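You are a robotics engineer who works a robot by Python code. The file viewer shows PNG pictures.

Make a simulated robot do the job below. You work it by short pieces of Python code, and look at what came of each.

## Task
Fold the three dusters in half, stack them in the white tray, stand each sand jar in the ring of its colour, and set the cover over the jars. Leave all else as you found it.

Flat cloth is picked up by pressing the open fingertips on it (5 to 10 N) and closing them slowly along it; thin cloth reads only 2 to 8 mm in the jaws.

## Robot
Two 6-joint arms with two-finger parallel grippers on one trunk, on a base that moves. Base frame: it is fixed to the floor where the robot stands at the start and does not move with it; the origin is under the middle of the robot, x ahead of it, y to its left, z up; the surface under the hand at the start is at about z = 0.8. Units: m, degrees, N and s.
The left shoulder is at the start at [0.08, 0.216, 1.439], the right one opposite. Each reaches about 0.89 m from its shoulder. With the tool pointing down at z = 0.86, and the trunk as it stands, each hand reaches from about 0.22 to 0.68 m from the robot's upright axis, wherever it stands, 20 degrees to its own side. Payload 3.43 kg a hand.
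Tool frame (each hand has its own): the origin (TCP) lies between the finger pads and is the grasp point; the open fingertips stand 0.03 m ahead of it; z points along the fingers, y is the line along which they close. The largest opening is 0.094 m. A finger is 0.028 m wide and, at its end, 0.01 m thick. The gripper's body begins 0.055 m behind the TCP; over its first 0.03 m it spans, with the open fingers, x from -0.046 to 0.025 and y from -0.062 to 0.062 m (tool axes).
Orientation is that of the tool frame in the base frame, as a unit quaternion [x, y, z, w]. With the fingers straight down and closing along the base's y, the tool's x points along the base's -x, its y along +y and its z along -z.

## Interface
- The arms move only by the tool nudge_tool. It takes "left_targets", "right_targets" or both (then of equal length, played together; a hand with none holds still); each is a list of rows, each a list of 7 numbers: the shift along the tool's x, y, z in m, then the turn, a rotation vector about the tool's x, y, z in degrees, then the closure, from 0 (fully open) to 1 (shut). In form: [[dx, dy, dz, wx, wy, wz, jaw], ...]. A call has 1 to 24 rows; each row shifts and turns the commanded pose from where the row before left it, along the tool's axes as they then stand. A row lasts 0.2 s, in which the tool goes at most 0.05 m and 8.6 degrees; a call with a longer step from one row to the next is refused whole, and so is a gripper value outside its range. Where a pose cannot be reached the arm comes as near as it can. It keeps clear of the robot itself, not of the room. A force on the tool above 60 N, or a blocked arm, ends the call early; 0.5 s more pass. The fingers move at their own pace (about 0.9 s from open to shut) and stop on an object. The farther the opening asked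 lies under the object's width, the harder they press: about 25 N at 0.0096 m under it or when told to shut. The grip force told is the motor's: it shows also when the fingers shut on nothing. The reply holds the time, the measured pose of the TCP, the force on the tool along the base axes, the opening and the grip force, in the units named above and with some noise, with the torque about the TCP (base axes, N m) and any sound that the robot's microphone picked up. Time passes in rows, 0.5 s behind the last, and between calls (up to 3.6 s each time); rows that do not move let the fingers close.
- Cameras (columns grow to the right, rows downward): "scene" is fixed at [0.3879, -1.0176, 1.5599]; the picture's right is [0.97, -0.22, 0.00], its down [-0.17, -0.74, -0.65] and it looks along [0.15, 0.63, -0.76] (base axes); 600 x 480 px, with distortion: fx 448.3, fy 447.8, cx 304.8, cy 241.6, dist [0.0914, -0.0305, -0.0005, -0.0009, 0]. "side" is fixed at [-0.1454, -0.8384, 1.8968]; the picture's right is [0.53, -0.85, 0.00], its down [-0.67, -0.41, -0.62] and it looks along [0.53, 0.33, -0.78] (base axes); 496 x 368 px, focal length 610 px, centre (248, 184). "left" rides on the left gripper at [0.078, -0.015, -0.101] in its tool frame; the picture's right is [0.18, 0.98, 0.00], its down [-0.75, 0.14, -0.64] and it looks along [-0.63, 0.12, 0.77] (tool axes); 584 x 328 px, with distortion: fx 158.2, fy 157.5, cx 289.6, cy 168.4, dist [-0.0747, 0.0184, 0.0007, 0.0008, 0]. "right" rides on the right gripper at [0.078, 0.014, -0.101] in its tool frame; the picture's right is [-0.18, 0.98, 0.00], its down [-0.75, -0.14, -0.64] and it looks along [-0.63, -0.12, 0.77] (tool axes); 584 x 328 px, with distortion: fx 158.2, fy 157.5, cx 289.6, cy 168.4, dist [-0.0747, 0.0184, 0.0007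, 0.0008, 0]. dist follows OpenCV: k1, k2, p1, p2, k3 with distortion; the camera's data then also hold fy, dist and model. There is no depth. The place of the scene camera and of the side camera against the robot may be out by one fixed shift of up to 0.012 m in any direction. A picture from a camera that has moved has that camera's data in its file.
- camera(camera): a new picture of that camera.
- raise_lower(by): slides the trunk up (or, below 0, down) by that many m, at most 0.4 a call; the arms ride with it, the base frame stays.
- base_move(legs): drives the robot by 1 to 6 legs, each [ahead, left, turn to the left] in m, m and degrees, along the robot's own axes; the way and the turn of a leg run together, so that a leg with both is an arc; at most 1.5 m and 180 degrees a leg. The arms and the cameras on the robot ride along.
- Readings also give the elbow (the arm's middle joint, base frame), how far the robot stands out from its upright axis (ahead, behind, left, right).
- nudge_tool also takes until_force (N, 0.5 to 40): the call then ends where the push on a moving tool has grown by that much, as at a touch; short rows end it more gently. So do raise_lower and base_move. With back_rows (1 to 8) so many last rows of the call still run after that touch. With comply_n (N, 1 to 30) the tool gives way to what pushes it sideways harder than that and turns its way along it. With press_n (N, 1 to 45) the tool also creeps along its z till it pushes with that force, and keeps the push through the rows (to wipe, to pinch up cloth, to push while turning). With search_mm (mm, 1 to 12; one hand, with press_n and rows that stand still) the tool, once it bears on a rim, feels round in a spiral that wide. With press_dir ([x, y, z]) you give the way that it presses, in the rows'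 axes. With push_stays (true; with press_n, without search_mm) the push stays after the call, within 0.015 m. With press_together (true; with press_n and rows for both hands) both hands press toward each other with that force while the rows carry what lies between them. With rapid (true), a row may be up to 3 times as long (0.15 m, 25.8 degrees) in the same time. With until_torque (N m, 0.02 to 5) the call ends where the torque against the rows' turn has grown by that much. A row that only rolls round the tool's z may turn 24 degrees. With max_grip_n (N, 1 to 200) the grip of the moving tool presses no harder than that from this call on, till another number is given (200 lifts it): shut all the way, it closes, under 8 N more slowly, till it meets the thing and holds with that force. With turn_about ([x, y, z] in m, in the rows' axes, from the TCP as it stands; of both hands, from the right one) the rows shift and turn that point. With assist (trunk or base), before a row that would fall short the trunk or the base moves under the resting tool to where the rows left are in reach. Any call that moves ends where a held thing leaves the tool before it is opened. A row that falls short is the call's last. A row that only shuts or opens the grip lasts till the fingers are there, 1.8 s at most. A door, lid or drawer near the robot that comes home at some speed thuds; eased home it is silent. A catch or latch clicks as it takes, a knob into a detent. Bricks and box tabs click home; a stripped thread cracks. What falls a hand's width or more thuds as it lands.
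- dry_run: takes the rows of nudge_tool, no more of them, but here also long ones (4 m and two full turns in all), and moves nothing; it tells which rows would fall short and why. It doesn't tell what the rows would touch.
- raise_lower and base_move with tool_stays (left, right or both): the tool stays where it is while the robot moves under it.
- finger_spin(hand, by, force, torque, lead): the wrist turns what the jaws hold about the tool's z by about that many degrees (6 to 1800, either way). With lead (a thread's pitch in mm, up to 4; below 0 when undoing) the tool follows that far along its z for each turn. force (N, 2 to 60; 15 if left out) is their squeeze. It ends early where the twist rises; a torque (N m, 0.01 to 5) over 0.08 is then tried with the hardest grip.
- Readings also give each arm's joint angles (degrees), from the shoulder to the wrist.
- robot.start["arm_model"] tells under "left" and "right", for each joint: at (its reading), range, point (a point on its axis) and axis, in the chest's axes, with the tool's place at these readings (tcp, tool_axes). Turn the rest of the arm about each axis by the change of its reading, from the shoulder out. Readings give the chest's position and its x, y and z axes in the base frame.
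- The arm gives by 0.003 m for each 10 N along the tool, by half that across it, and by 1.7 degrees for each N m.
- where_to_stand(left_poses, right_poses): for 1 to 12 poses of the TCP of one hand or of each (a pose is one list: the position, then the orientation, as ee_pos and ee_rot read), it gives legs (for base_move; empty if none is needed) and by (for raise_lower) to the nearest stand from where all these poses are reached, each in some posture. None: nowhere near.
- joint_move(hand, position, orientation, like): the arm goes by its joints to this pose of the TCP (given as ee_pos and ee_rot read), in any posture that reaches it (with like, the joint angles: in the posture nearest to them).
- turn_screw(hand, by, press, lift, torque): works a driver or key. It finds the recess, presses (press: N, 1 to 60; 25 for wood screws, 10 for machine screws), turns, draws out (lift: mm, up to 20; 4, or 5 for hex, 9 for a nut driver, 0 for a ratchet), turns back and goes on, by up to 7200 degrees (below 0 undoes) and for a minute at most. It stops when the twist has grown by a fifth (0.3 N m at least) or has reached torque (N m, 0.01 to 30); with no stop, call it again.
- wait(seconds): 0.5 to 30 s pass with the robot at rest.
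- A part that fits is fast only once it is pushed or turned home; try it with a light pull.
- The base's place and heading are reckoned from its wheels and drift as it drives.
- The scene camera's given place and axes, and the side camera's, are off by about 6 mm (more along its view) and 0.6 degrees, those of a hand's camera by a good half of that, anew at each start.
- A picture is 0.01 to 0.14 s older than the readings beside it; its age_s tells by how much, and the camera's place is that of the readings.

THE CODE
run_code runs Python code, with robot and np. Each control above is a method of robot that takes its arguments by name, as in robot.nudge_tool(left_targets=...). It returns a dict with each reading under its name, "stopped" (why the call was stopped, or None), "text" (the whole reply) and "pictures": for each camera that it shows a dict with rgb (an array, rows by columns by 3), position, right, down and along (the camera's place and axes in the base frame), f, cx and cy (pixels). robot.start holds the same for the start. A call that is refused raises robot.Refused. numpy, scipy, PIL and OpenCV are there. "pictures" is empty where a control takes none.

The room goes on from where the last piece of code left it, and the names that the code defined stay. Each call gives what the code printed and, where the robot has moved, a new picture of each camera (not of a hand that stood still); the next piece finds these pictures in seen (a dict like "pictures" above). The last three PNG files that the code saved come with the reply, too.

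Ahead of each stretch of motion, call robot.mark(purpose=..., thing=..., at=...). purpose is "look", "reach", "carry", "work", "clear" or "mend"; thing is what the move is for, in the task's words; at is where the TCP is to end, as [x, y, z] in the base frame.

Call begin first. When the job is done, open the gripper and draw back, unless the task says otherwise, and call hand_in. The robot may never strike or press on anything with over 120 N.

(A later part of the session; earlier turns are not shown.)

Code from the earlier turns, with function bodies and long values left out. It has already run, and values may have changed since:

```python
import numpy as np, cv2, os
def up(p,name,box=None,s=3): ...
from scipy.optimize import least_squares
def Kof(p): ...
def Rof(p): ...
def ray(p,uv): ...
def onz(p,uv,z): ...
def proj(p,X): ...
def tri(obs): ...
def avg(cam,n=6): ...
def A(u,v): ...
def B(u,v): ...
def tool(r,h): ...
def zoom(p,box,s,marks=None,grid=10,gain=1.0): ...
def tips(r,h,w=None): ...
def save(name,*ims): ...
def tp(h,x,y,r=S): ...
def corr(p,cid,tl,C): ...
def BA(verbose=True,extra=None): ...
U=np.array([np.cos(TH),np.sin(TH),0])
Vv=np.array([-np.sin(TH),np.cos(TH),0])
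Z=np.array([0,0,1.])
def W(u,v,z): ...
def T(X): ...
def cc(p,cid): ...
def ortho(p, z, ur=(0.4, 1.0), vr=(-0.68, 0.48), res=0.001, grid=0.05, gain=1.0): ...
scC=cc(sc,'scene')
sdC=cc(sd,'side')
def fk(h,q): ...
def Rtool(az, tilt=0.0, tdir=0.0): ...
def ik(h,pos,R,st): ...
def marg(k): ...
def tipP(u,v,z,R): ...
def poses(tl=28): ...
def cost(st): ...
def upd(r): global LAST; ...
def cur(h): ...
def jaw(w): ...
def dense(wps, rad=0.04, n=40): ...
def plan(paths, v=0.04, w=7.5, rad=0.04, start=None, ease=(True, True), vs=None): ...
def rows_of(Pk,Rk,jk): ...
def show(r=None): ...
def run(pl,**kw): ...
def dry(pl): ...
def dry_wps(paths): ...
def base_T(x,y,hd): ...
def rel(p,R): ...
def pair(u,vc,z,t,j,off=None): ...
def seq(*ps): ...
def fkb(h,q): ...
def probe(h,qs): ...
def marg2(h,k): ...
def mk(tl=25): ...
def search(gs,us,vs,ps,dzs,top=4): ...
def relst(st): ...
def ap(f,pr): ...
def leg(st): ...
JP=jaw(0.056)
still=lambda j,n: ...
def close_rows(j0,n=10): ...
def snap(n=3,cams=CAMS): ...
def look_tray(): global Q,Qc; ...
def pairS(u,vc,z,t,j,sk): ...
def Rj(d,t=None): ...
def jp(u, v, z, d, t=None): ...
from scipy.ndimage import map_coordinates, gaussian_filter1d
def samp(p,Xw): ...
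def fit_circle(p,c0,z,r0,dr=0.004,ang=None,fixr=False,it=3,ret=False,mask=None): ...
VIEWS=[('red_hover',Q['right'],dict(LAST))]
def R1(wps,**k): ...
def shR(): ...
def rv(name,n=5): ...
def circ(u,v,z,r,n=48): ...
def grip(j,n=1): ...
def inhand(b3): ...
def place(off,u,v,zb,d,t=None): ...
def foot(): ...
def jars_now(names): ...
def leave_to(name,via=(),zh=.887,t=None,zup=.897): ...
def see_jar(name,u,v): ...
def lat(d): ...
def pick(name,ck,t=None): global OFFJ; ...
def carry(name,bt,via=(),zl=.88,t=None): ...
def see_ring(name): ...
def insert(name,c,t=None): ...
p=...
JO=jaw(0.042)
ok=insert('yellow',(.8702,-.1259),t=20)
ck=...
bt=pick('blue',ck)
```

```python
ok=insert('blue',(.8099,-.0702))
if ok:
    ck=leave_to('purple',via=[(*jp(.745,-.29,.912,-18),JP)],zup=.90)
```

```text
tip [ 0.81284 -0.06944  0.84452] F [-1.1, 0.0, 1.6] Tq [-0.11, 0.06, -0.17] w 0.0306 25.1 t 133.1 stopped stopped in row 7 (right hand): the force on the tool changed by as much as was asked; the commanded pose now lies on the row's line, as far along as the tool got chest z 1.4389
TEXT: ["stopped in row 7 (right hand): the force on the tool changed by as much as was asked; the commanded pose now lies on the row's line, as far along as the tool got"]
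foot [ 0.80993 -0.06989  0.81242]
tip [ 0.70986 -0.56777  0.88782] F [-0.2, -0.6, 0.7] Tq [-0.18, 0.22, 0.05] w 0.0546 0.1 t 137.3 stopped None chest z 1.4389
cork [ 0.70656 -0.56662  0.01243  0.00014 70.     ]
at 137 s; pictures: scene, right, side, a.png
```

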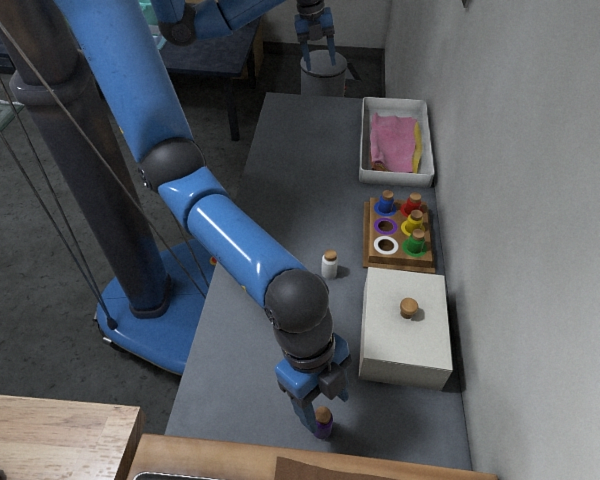

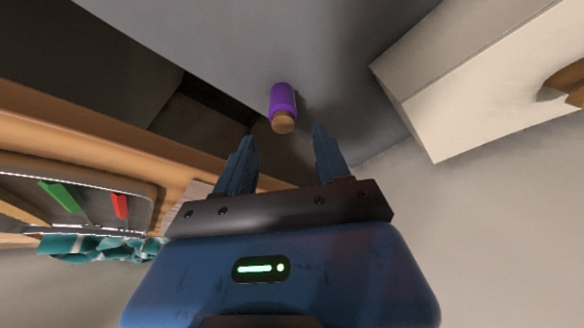

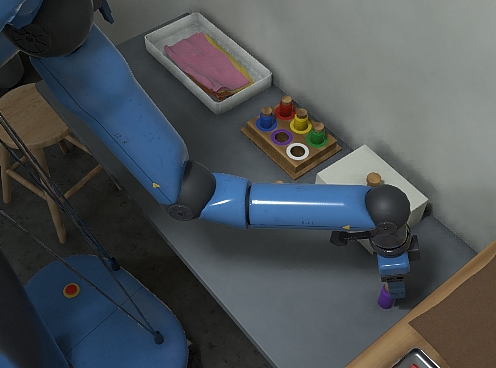

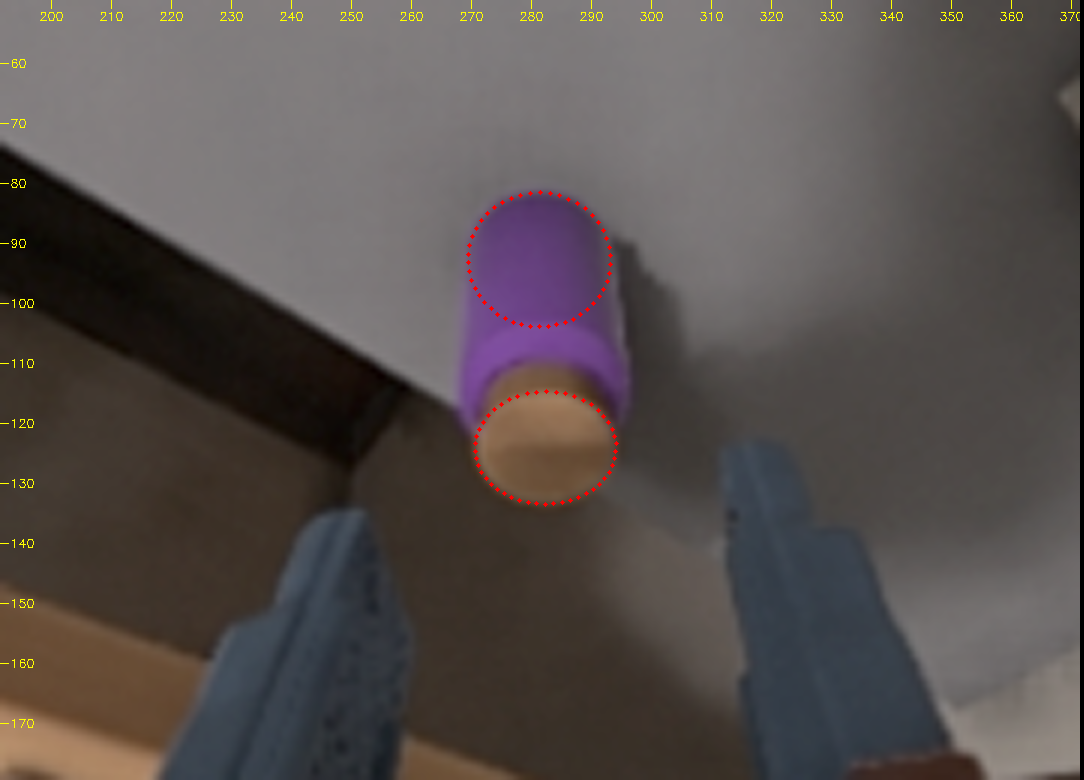

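```python
bt=pick('purple',ck)
if bt is not None: m=carry('purple',bt,via=[(.745,-.29,.897,-16)],zl=.888)
```

```text
tip [ 0.71007 -0.56883  0.83263] F [-0.7, 1.1, 0.7] Tq [-0.41, 0.15, -0.02] w 0.0546 0.2 t 138.7 stopped None chest z 1.4389
tip [ 0.71016 -0.56892  0.83305] F [-1.1, 1.5, 0.3] Tq [-0.45, -0.01, -0.04] w 0.0307 24.8 t 139.4 stopped None chest z 1.4389
cork [ 0.70761 -0.56709  0.01214  0.00029 47.     ] foot [ 0.70721 -0.56696  0.0155   0.00013 35.     ]
off [ 0.01192 -0.00005  0.06049]
tip [ 0.8158  -0.12624  0.87531] F [-0.6, -1.0, 0.3] Tq [-0.05, 0.16, -0.07] w 0.0306 24.6 t 143.5 stopped None chest z 1.4389
foot by arm [ 0.81211 -0.12601  0.84278]
foot seen [ 0.81195 -0.12652  0.0155   0.00014 39.     ]
ring [ 0.8102 -0.1262] [ 0.81023 -0.12636  0.02606  0.00007 51.     ] [ 0.81051 -0.12613  0.017    0.00012 36.     ]
at 144 s; pictures: scene, right, side, a.png, b.png
```

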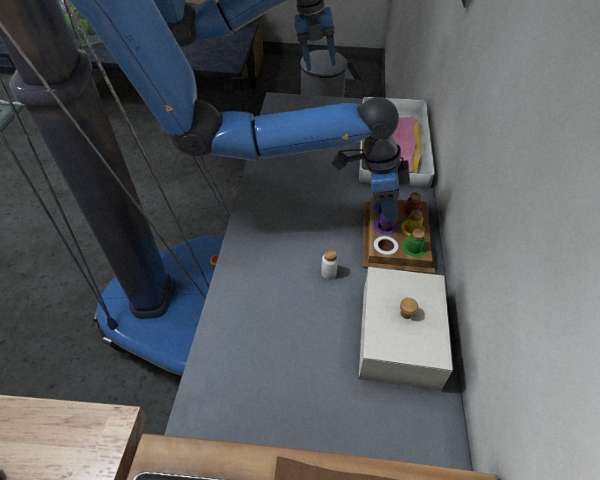

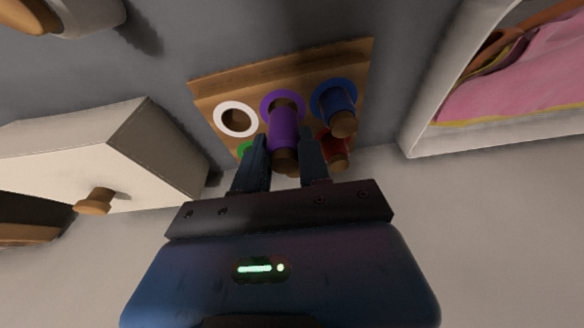

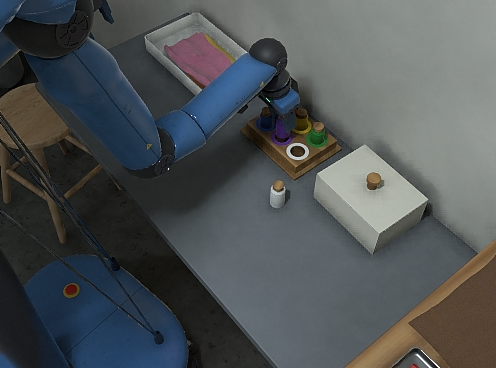

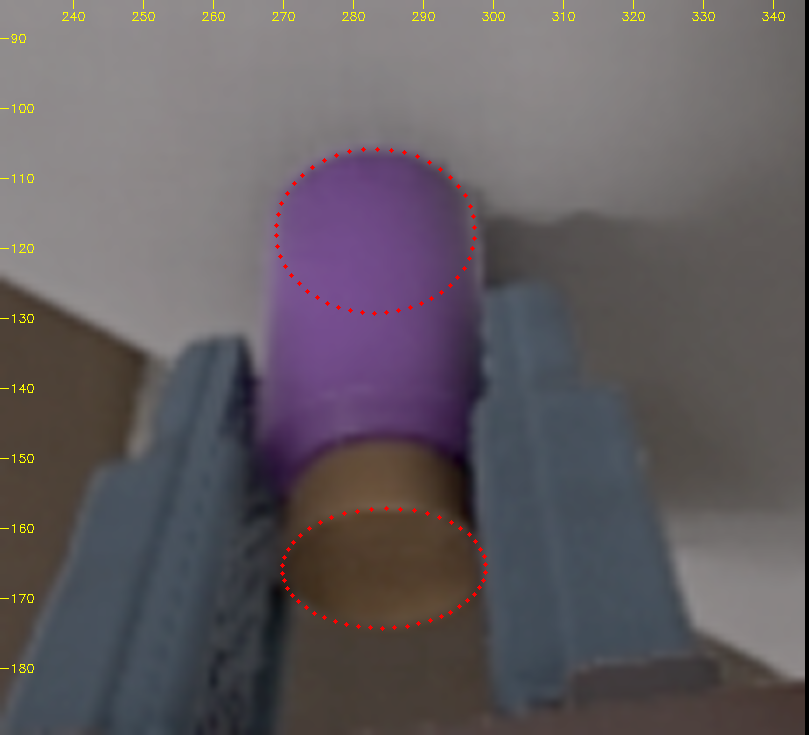

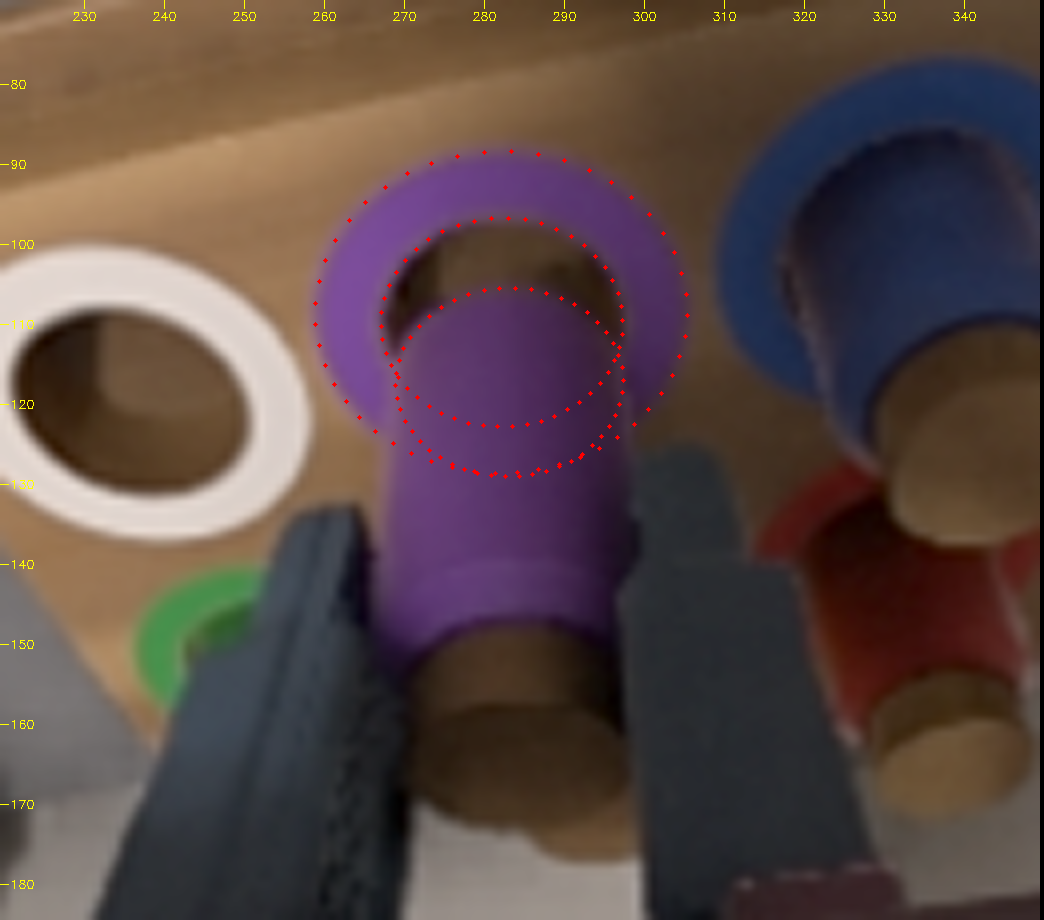

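```python
ok=insert('purple',(.8101,-.1261))
if ok:
    ck=leave_to('white',zup=.897)
```

```text
tip [ 0.81451 -0.12628  0.84491] F [-1.1, -0.1, -0.3] Tq [-0.24, 0.08, -0.09] w 0.0306 24.9 t 146.0 stopped stopped in row 9 (right hand): the force on the tool changed by as much as was asked; the commanded pose now lies on the row's line, as far along as the tool got chest z 1.4388
TEXT: ["stopped in row 9 (right hand): the force on the tool changed by as much as was asked; the commanded pose now lies on the row's line, as far along as the tool got"]
foot [ 0.81085 -0.12637  0.81238]
tip [ 0.69779 -0.24834  0.88691] F [-0.3, 1.1, 1.0] Tq [-0.32, 0.13, -0.07] w 0.0558 0.1 t 148.9 stopped None chest z 1.4389
cork [ 0.69466 -0.24848  0.01224  0.00017 57.     ]
at 149 s; pictures: scene, right, side, a.png
```

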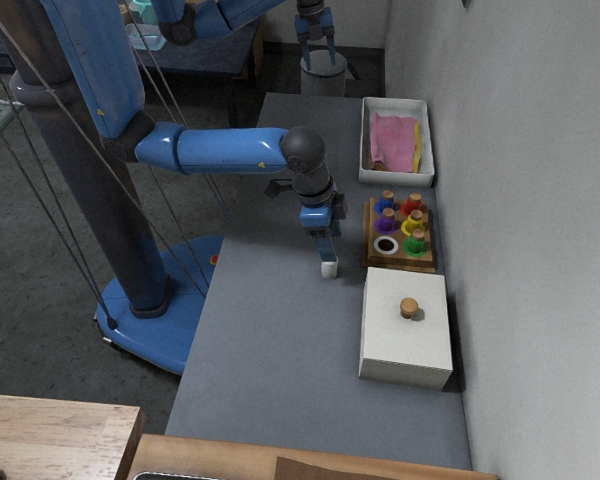

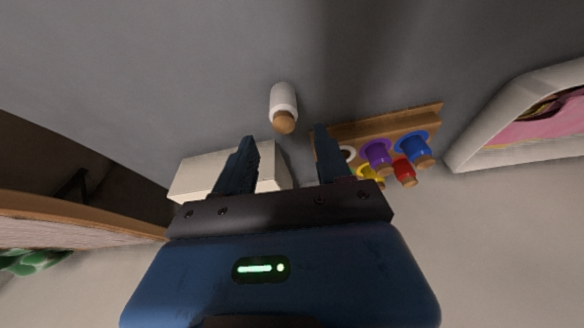

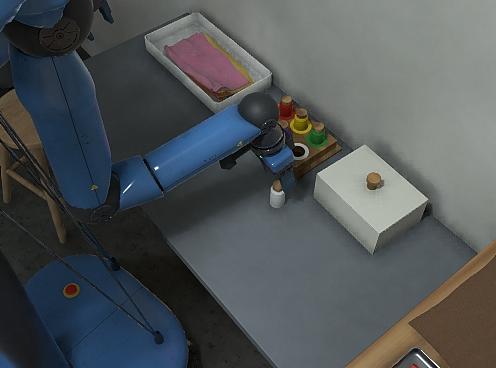

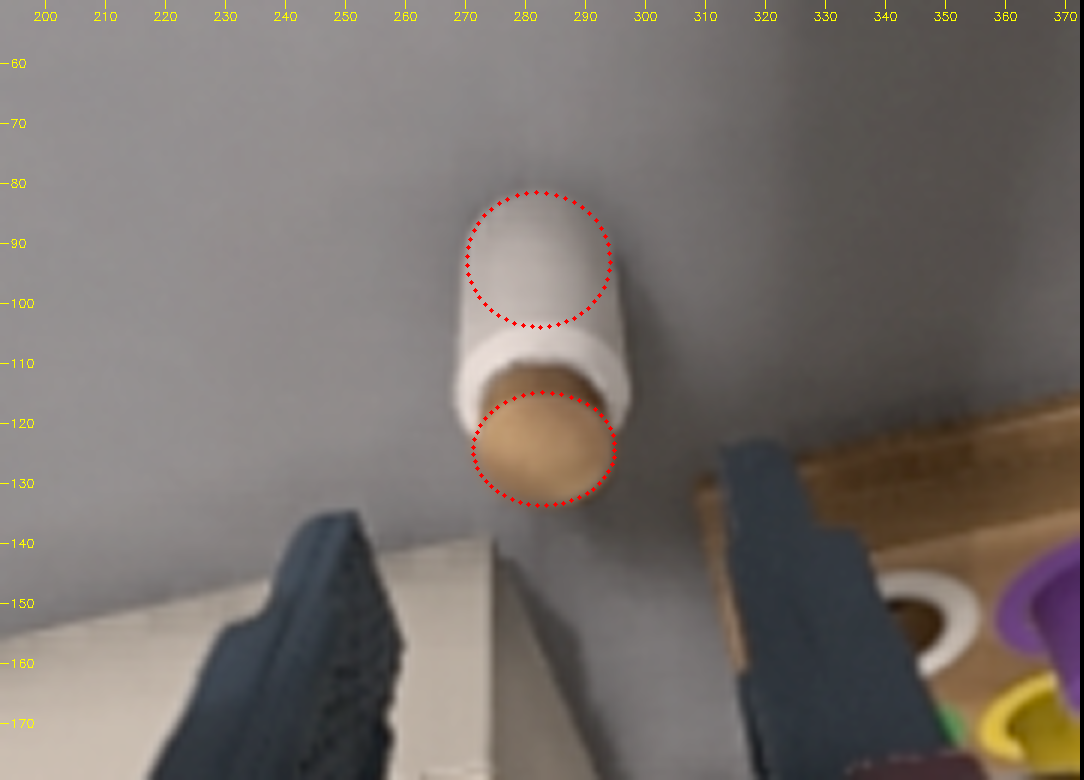

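```python
bt=pick('white',ck)
if bt is not None: m=carry('white',bt,zl=.862)
```

```text
tip [ 0.69889 -0.24816  0.83291] F [-0.6, 0.3, -0.2] Tq [-0.21, 0.21, -0.01] w 0.0558 0.0 t 150.1 stopped None chest z 1.4389
tip [ 0.69912 -0.24828  0.83272] F [0.1, 0.1, 0.4] Tq [-0.25, 0.35, -0.03] w 0.0307 25.0 t 150.9 stopped None chest z 1.4389
cork [ 0.69537 -0.24872  0.0123   0.0003  49.     ] foot [ 0.69521 -0.24903  0.0155   0.00011 31.     ]
off [ 0.01201 -0.00105  0.06014]
tip [ 0.81385 -0.18041  0.87334] F [-1.0, 0.0, 0.8] Tq [-0.17, 0.13, -0.04] w 0.0307 24.8 t 153.1 stopped None chest z 1.4389
foot by arm [ 0.81014 -0.18146  0.84111]
foot seen [ 0.80975 -0.18125  0.0155   0.00011 41.     ]
ring [ 0.8107 -0.1823] [ 0.81096 -0.1824   0.02621  0.00005 51.     ] [ 0.81068 -0.18219  0.017    0.00005 36.     ]
at 153 s; pictures: scene, right, side, a.png, b.png
```

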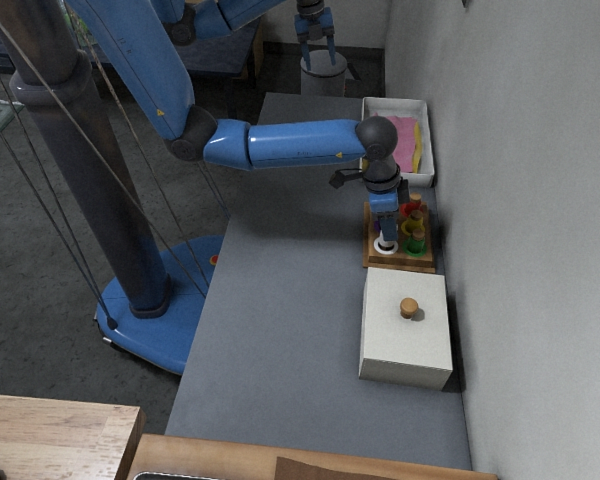

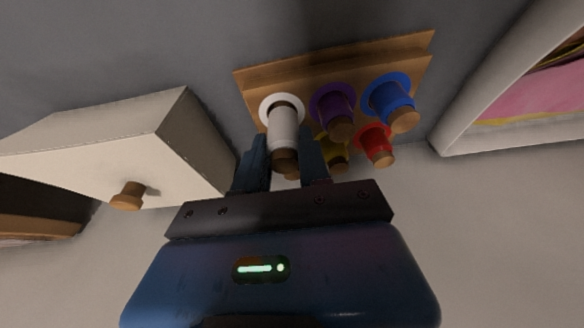

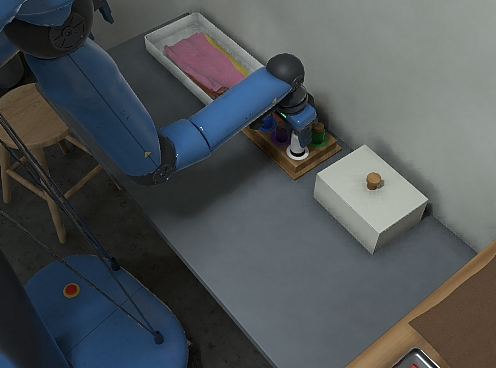

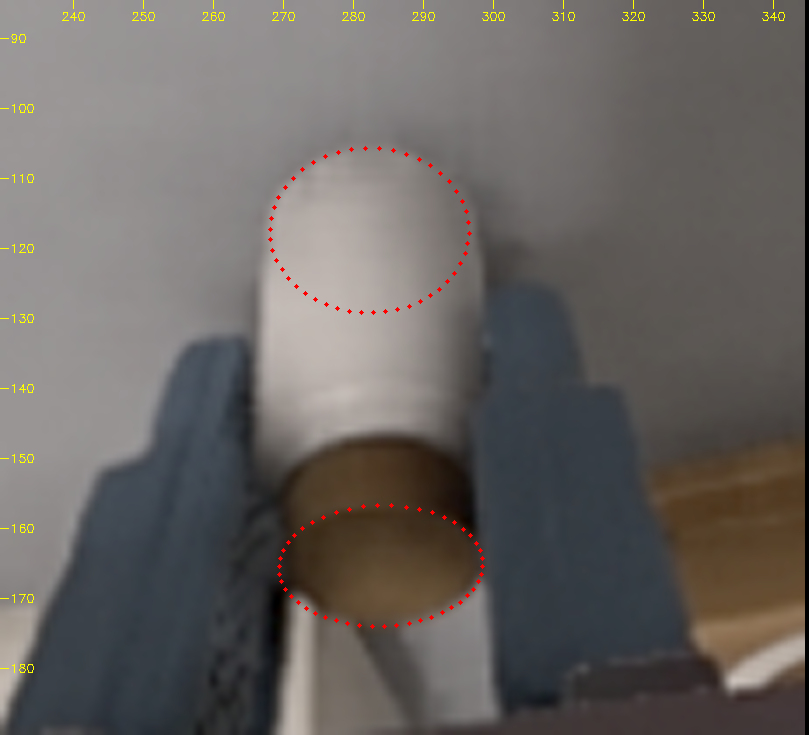

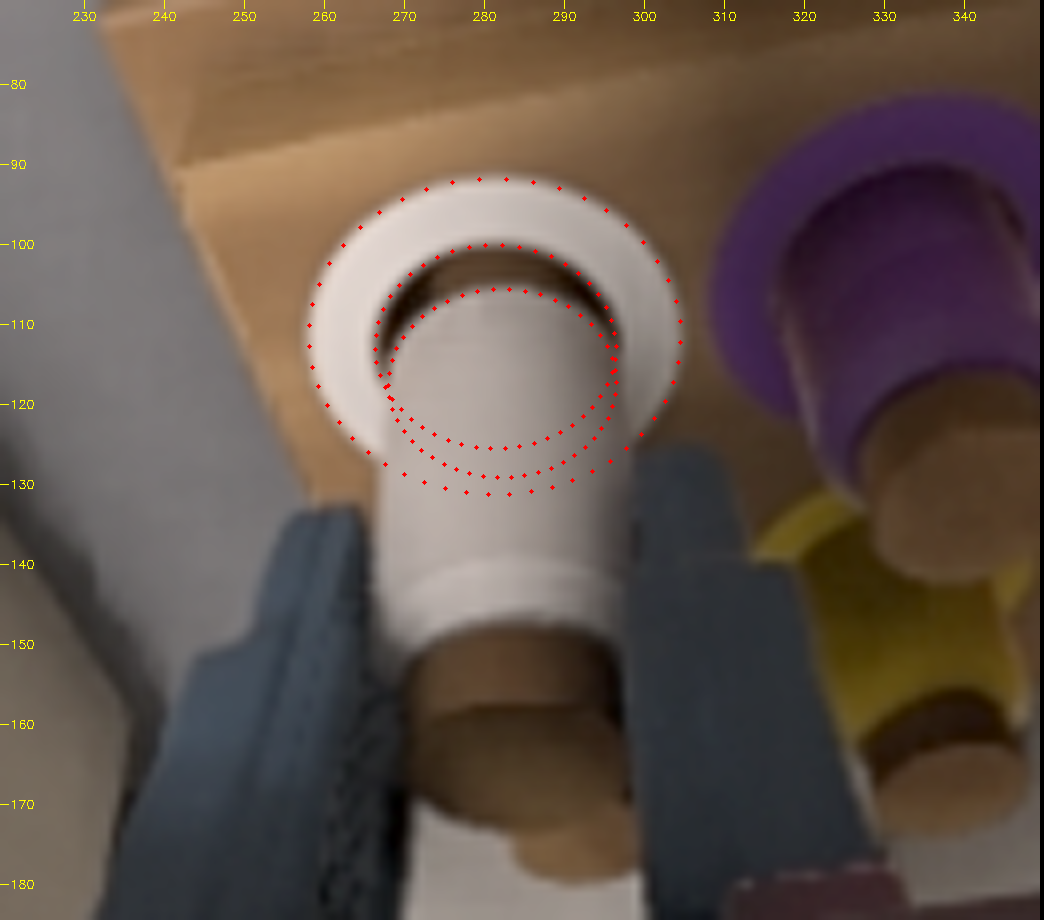

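```python
ok=insert('white',(.8107,-.1823))
if ok:
    p_,R_=cur('right'); tip=p_+.03*R_[:,2]
    robot.mark(purpose='clear',thing='white jar in its ring',at=list(map(float,p_+Z*(.90-tip[2]))))
    grip(JO)
    KN=np.array([.8385,-.3818]); CT=12
    robot.mark(purpose='reach',thing='cover',at=list(map(float,jp(*KN,.888,0,CT)[0])))
    r=R1([(p_+Z*(.905-tip[2]),R_,JO),(*jp(.825,-.29,.938,0,CT),JP),(*jp(*KN,.935,0,CT),JP)],vs=[.02,.04,.03],rad=0.015); shR()
    p=rv('knob_hover',8)
    F1=snap(6,('scene','side'))
    print(fit_circle(p,KN,.912,.014,dr=.004))
    save('a.png',zoom(p,(80,0,584,220),3,grid=20,gain=1.0))
    save('b.png',zoom(F1['scene'],(350,180,460,290),7,grid=0),zoom(F1['side'],(230,80,350,190),7,grid=0))
```

```text
tip [ 0.81589 -0.18138  0.84464] F [0.3, 0.4, 0.3] Tq [-0.15, 0.11, -0.13] w 0.0307 25.1 t 155.4 stopped stopped in row 8 (right hand): the force on the tool changed by as much as was asked; the commanded pose now lies on the row's line, as far along as the tool got chest z 1.4388
TEXT: ["stopped in row 8 (right hand): the force on the tool changed by as much as was asked; the commanded pose now lies on the row's line, as far along as the tool got"]
foot [ 0.81218 -0.18242  0.81241]
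tip [ 0.84009 -0.38206  0.93474] F [-0.3, -0.2, 2.2] Tq [-0.07, 0.08, -0.02] w 0.0569 0.0 t 158.8 stopped None chest z 1.4389
[ 0.83711 -0.38163  0.01438  0.00014 58.     ]
at 159 s; pictures: scene, right, side, a.png, b.png
```

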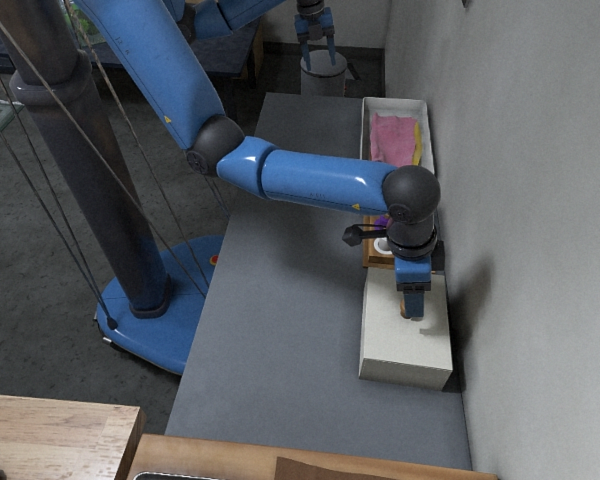

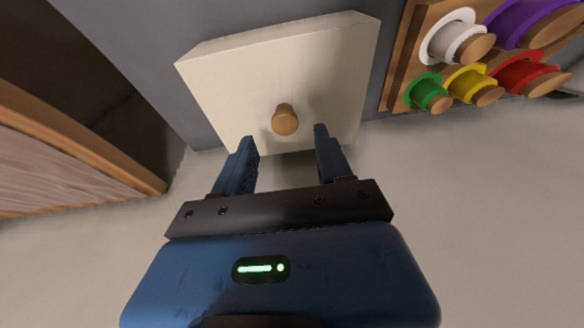

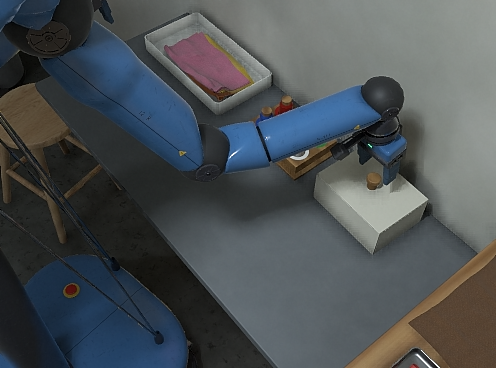

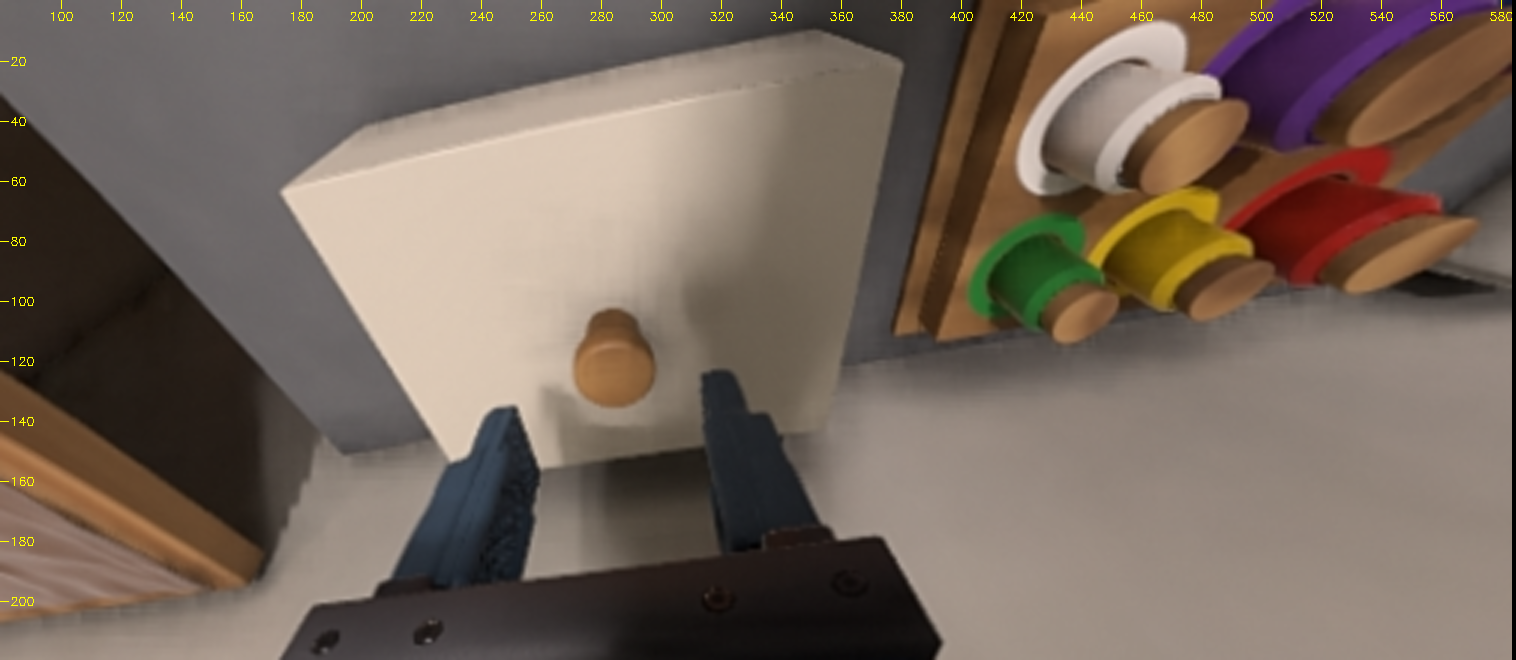

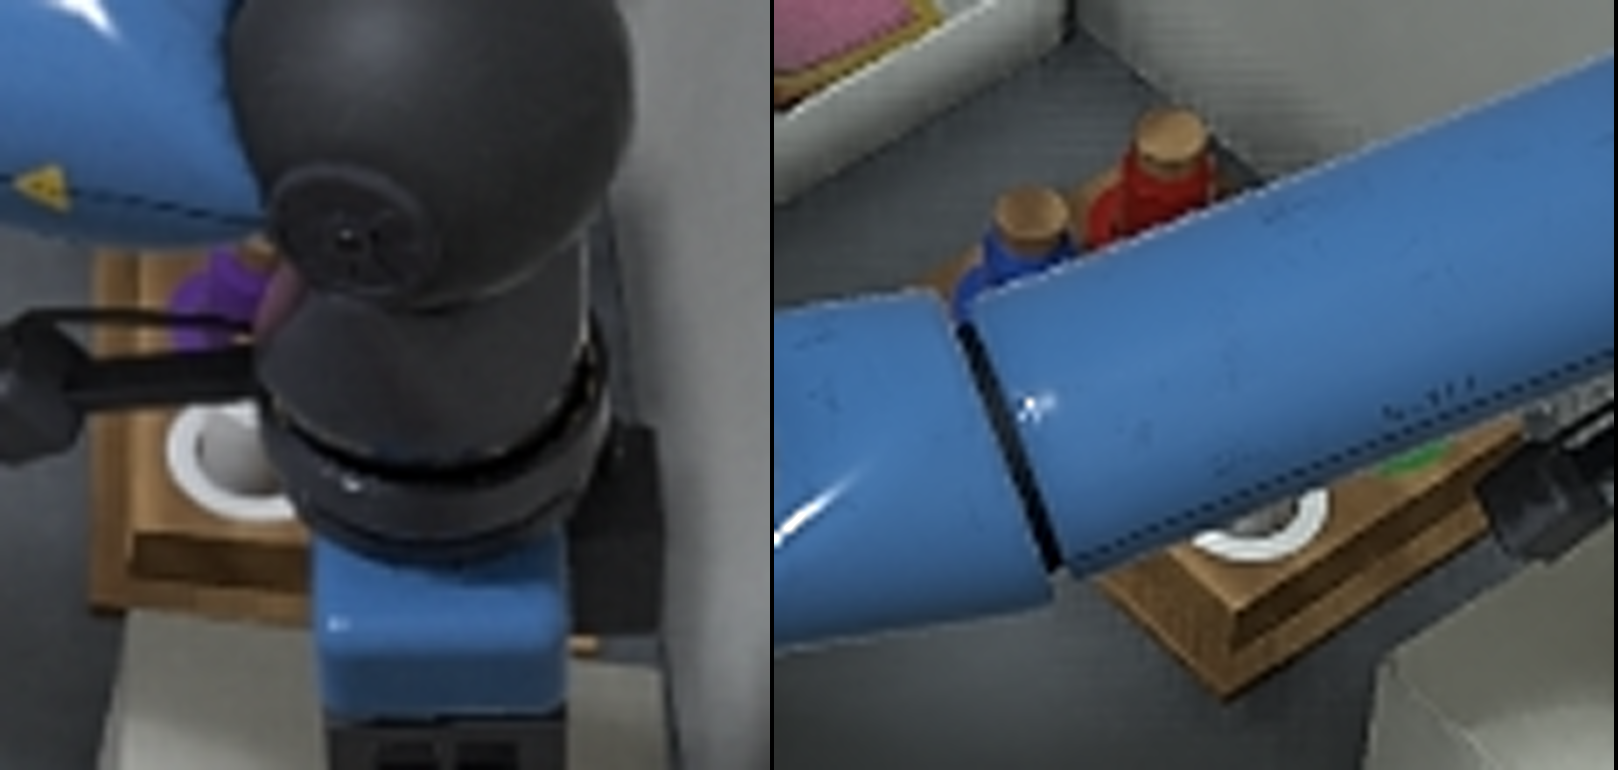

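```python
def fit_edge(p,axis,val,rng,z,dr=0.004):
    # axis 0: edge at u=val running along v in rng ; axis 1: edge at v=val running along u
    s=np.linspace(*rng,30); k=np.array([val,0.]); mid=np.mean(rng)
    for it in range(3):
        d=dr if it==0 else 0.002
        o=(k[0]+k[1]*(s-mid))[:,None]+np.linspace(-d,d,41)
        a,b=(o,s[:,None]+0*o) if axis==0 else (s[:,None]+0*o,o)
        col,ok=samp(p,a[...,None]*U+b[...,None]*Vv+z*Z)
        col=gaussian_filter1d(col,1.0,axis=0)
        g=np.linalg.norm(gaussian_filter1d(col,1.5,axis=1,order=1,mode='nearest'),axis=2)
        i=g.argmax(1);good=ok.all(1)&(i>2)&(i<38)
        if good.sum()<6: return None
        w=np.clip(g-.6*g.max(1)[:,None],0,None)*(np.abs(np.arange(41)[None]-i[:,None])<10);e=(w*o).sum(1)/np.maximum(w.sum(1),1e-9)
        f=lambda x:e[good]-x[0]-x[1]*(s[good]-mid)
        k=least_squares(f,k,loss='cauchy',f_scale=.0002).x
    yaw=np.degrees(-k[1] if axis==0 else k[1])
    return round(float(k[0]),4),round(float(yaw),2),int((np.abs(f(k))<.0005).sum())
VD={n:cc(p,'right') for n,p,_ in VIEWS}
for nm,p,o,zt in(('scene',scC,(0,0),.880),('side',sdC,(0,0),.880),('knob_hover',VD['knob_hover'],(-.004,0),.881)):
    print(nm,'cover near',fit_edge(p,0,.772+o[0],(-.46,-.30),zt),'far',fit_edge(p,0,.913+o[0],(-.42,-.30) if nm=='knob_hover' else (-.46,-.3),zt),'left',fit_edge(p,1,-.286,(.78,.90),zt),'right',fit_edge(p,1,-.475,(.78,.89),zt))
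print('near foot',fit_edge(VD['knob_hover'],0,.768,(-.46,-.30),.801))
for nm,p,o in(('scene',scC,(0,0)),('side',sdC,(0,0)),('red_pre',VD['red_pre'],(-.0035,-.001)),('red_in',VD['red_in'],(-.0035,-.001)),('yellow_pre',VD['yellow_pre'],(-.0035,-.001)),('green_pre',VD['green_pre'],(-.0035,-.001)),('white_pre',VD['white_pre'],(-.0035,-.001))):
    print(nm,'block near',fit_edge(p,0,.779+o[0],(-.2,-.05),.831,.003),'far',fit_edge(p,0,.909+o[0],(-.2,-.05),.831,.003),'left',fit_edge(p,1,-.035+o[1],(.785,.89),.831,.003),'right',fit_edge(p,1,-.215+o[1],(.785,.89),.831,.003))
kw4=dict(ur=(0.74,0.95),vr=(-0.50,-0.25),res=0.0003,gain=1.0,grid=0.02)
save('a.png',ortho(VD['knob_hover'],0.881,**kw4),ortho(sdC,0.88,**kw4))
kw3=dict(ur=(0.75,0.94),vr=(-0.24,-0.01),res=0.0003,gain=1.3,grid=0.02)
save('b.png',ortho(VD['red_pre'],0.831,**kw3),ortho(VD['red_pre'],0.811,**kw3))
```

```text
scene cover near (0.7712, -1.44, 27) far (0.9135, -1.23, 30) left (-0.2851, -1.39, 29) right (-0.4748, -1.3, 30)
side cover near (0.7722, -1.34, 28) far (0.9142, -1.29, 30) left (-0.2852, -1.36, 30) right (-0.4754, -1.38, 30)
knob_hover cover near (0.7673, -1.53, 26) far (0.9096, -0.98, 25) left (-0.2867, -1.59, 30) right (-0.4772, -1.58, 30)
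near foot (0.7669, -1.57, 30)
scene block near (0.7791, 0.72, 24) far (0.9091, 0.61, 29) left (-0.0359, 0.7, 25) right (-0.2138, 0.65, 27)
side block near (0.7789, 0.66, 30) far (0.9095, 0.73, 30) left (-0.0358, 0.57, 28) right (-0.214, 0.6, 30)
red_pre block near (0.7751, 0.42, 22) far (0.9052, 1.37, 22) left (-0.0366, 0.3, 30) right (-0.2164, 0.47, 30)
red_in block near (0.775, 0.42, 25) far (0.9057, 0.61, 22) left (-0.0365, 0.13, 27) right (-0.2165, 0.4, 30)
yellow_pre block near (0.7753, 0.3, 11) far (0.9064, -0.95, 11) left (-0.0361, 0.19, 27) right (-0.216, 0.41, 28)
green_pre block near None far (0.9062, 1.31, 20) left (-0.0359, 0.31, 20) right (-0.217, 0.3, 29)
white_pre block near (0.7755, 0.44, 30) far (0.9051, -1.4, 10) left (-0.0362, 0.27, 19) right (-0.2148, 3.75, 12)
at 159 s; pictures: a.png, b.png
```

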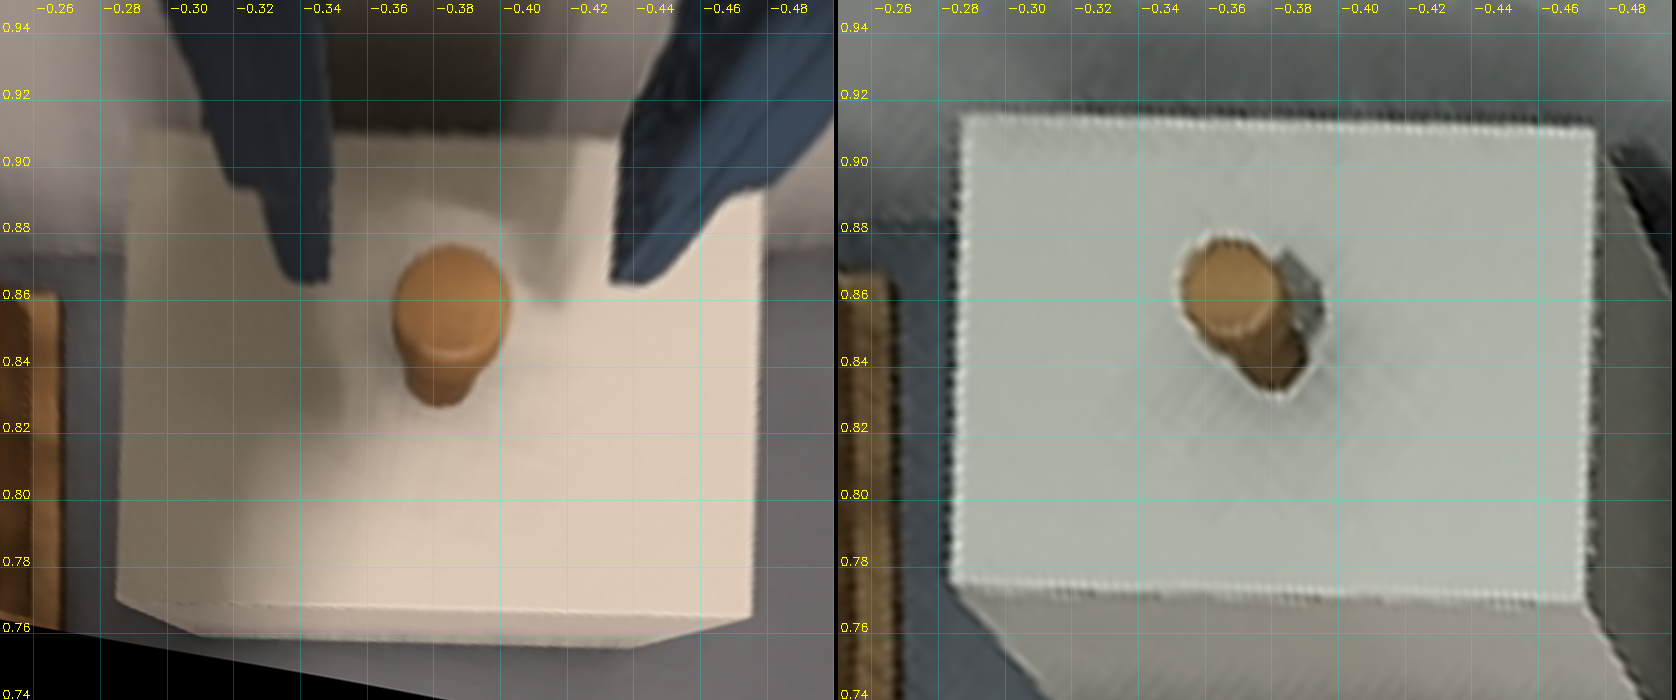

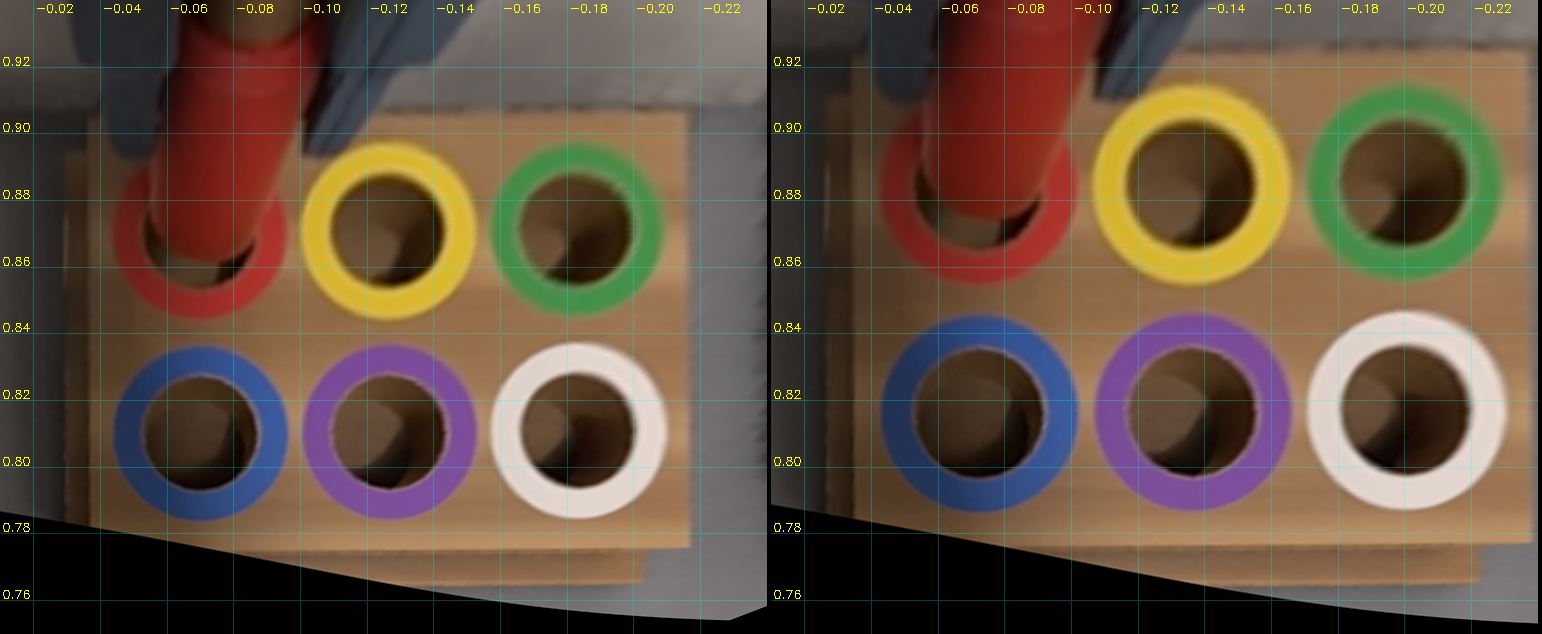

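```python
ku,kv=.8375+.0017,-.3818+.001
r=R1([(*jp(ku,kv,.915,-1.5,CT),JP),(*jp(ku,kv,.889,-1.5,CT),JP)],vs=[.015,.012],rad=0.005); shR()
r=grip(jaw(0.016)); shR()
p=rv('cover_held',8)
def cover_edges(p,u0,v0,zt):
    return dict(near=fit_edge(p,0,u0-.071,(v0-.08,v0+.08),zt),left=fit_edge(p,1,v0+.095,(u0-.06,u0+.03),zt),right=fit_edge(p,1,v0-.095,(u0-.06,u0+.02),zt))
print(cover_edges(p,.8384,-.382,.881))
save('a.png',zoom(p,(80,0,584,220),3,grid=20,gain=1.0))
```

```text
tip [ 0.84101 -0.38121  0.88884] F [-0.8, -0.2, 1.2] Tq [-0.19, 0.14, -0.03] w 0.0569 0.0 t 160.2 stopped None chest z 1.4389
tip [ 0.84149 -0.38136  0.88924] F [-1.1, 0.3, 1.6] Tq [-0.16, 0.13, -0.04] w 0.0293 25.3 t 161.2 stopped None chest z 1.4389
{'near': (0.7676, -1.62, 29), 'left': (-0.2857, -1.63, 30), 'right': (-0.477, -1.58, 30)}
at 161 s; pictures: scene, right, side, a.png
```

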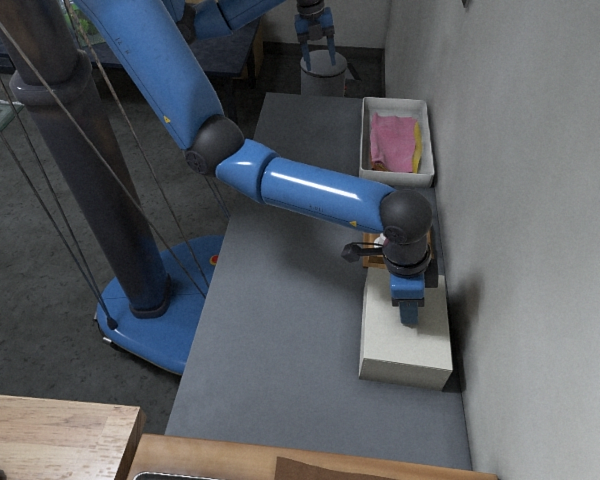

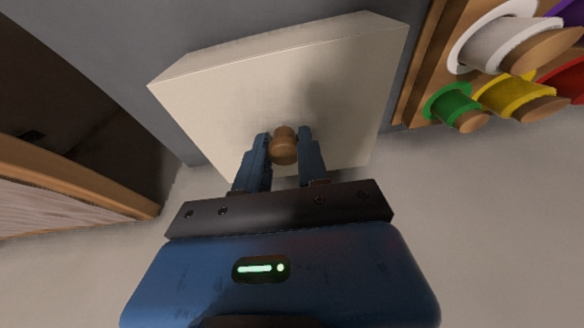

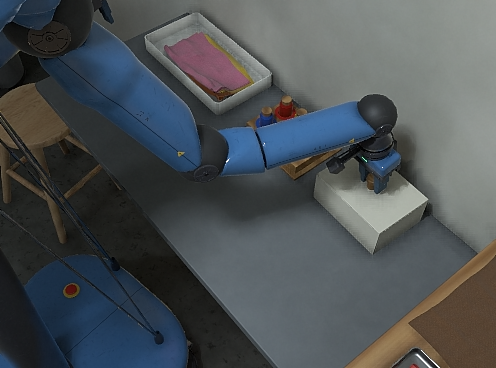

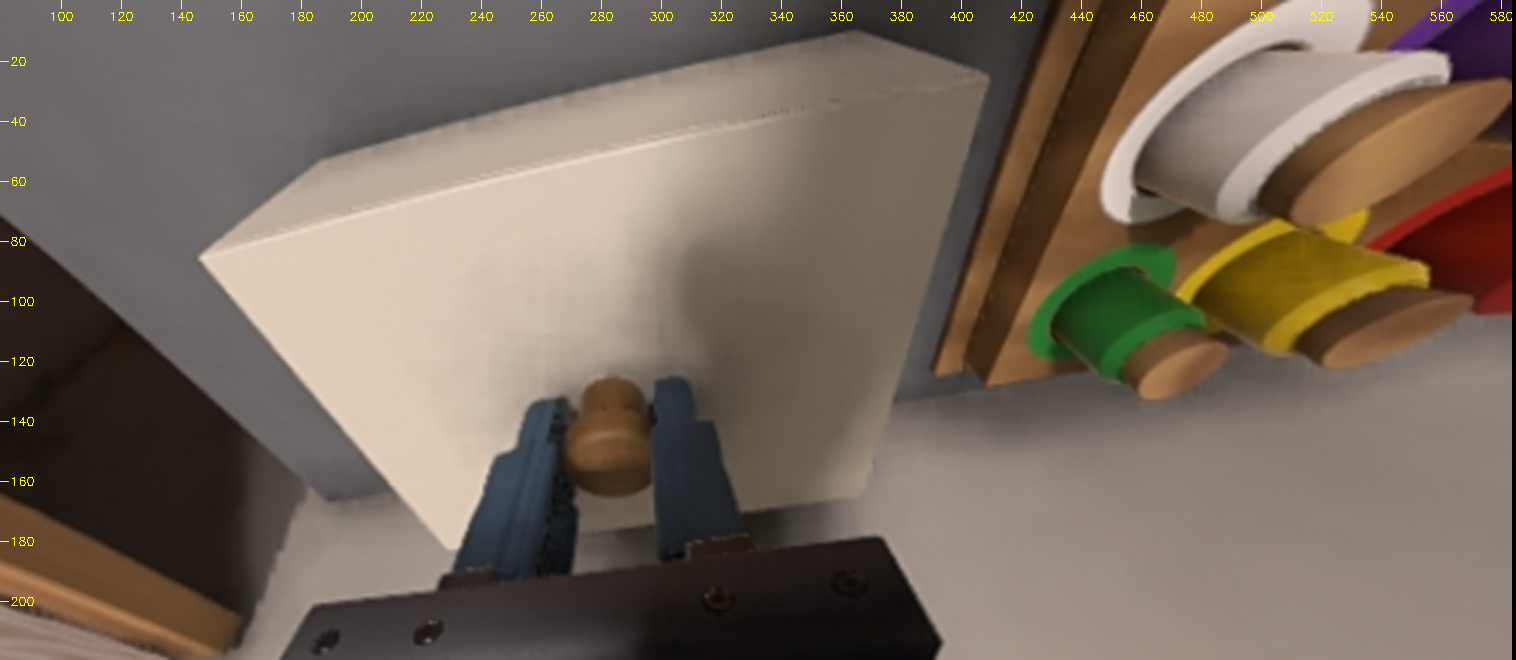

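```python
JC=jaw(0.016)
OFFJ=inhand((.8384,-.3813,.8005)); print(OFFJ)
CB=np.array([.8402,-.1261])
robot.mark(purpose='carry',thing='cover over the jars',at=list(map(float,place(OFFJ,*CB,.811,.5,CT)[0])))
wps=[(*place(OFFJ,.8384,-.3813,.83,-1.5,CT),JC),(*place(OFFJ,.8385,-.372,.897,-1.4,CT),JC),(*place(OFFJ,*CB,.897,.5,CT),JC),(*place(OFFJ,*CB,.842,.5,CT),JC)]
k_=dict(vs=[.012,.02,.028,.013],rad=[0,.01,.02,.014,0])
t=dry(plan({'right':wps},**k_));print(t)
if 'every' in t:
    r=R1(wps,**k_); shR(); b=foot(); print('bottom by arm',b)
    p=rv('cover_pre',8)
    print(cover_edges(p,b[0],b[1],b[2]+.0805))
    print('near foot',fit_edge(p,0,b[0]-.071,(b[1]-.08,b[1]+.08),b[2]+.0005,.002))
    F1=snap(6,('scene','side'))
    save('a.png',zoom(p,(80,0,500,220),4,grid=20,gain=1.2))
    save('b.png',zoom(F1['scene'],(345,160,460,290),7,grid=0),zoom(F1['side'],(225,70,355,190),7,grid=0))
```

```text
[0.02126 0.00051 0.11621]
every row is in reach
tip [ 0.84244 -0.1266   0.93126] F [-0.2, -0.9, -1.0] Tq [-0.05, 0.02, -0.07] w 0.0293 24.8 t 165.7 stopped None chest z 1.4389
bottom by arm [ 0.83968 -0.12584  0.84252]
{'near': (0.7686, 0.38, 29), 'left': (-0.031, 0.6, 30), 'right': (-0.2221, 0.37, 30)}
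near foot (0.7683, 0.49, 30)
at 166 s; pictures: scene, right, side, a.png, b.png
```

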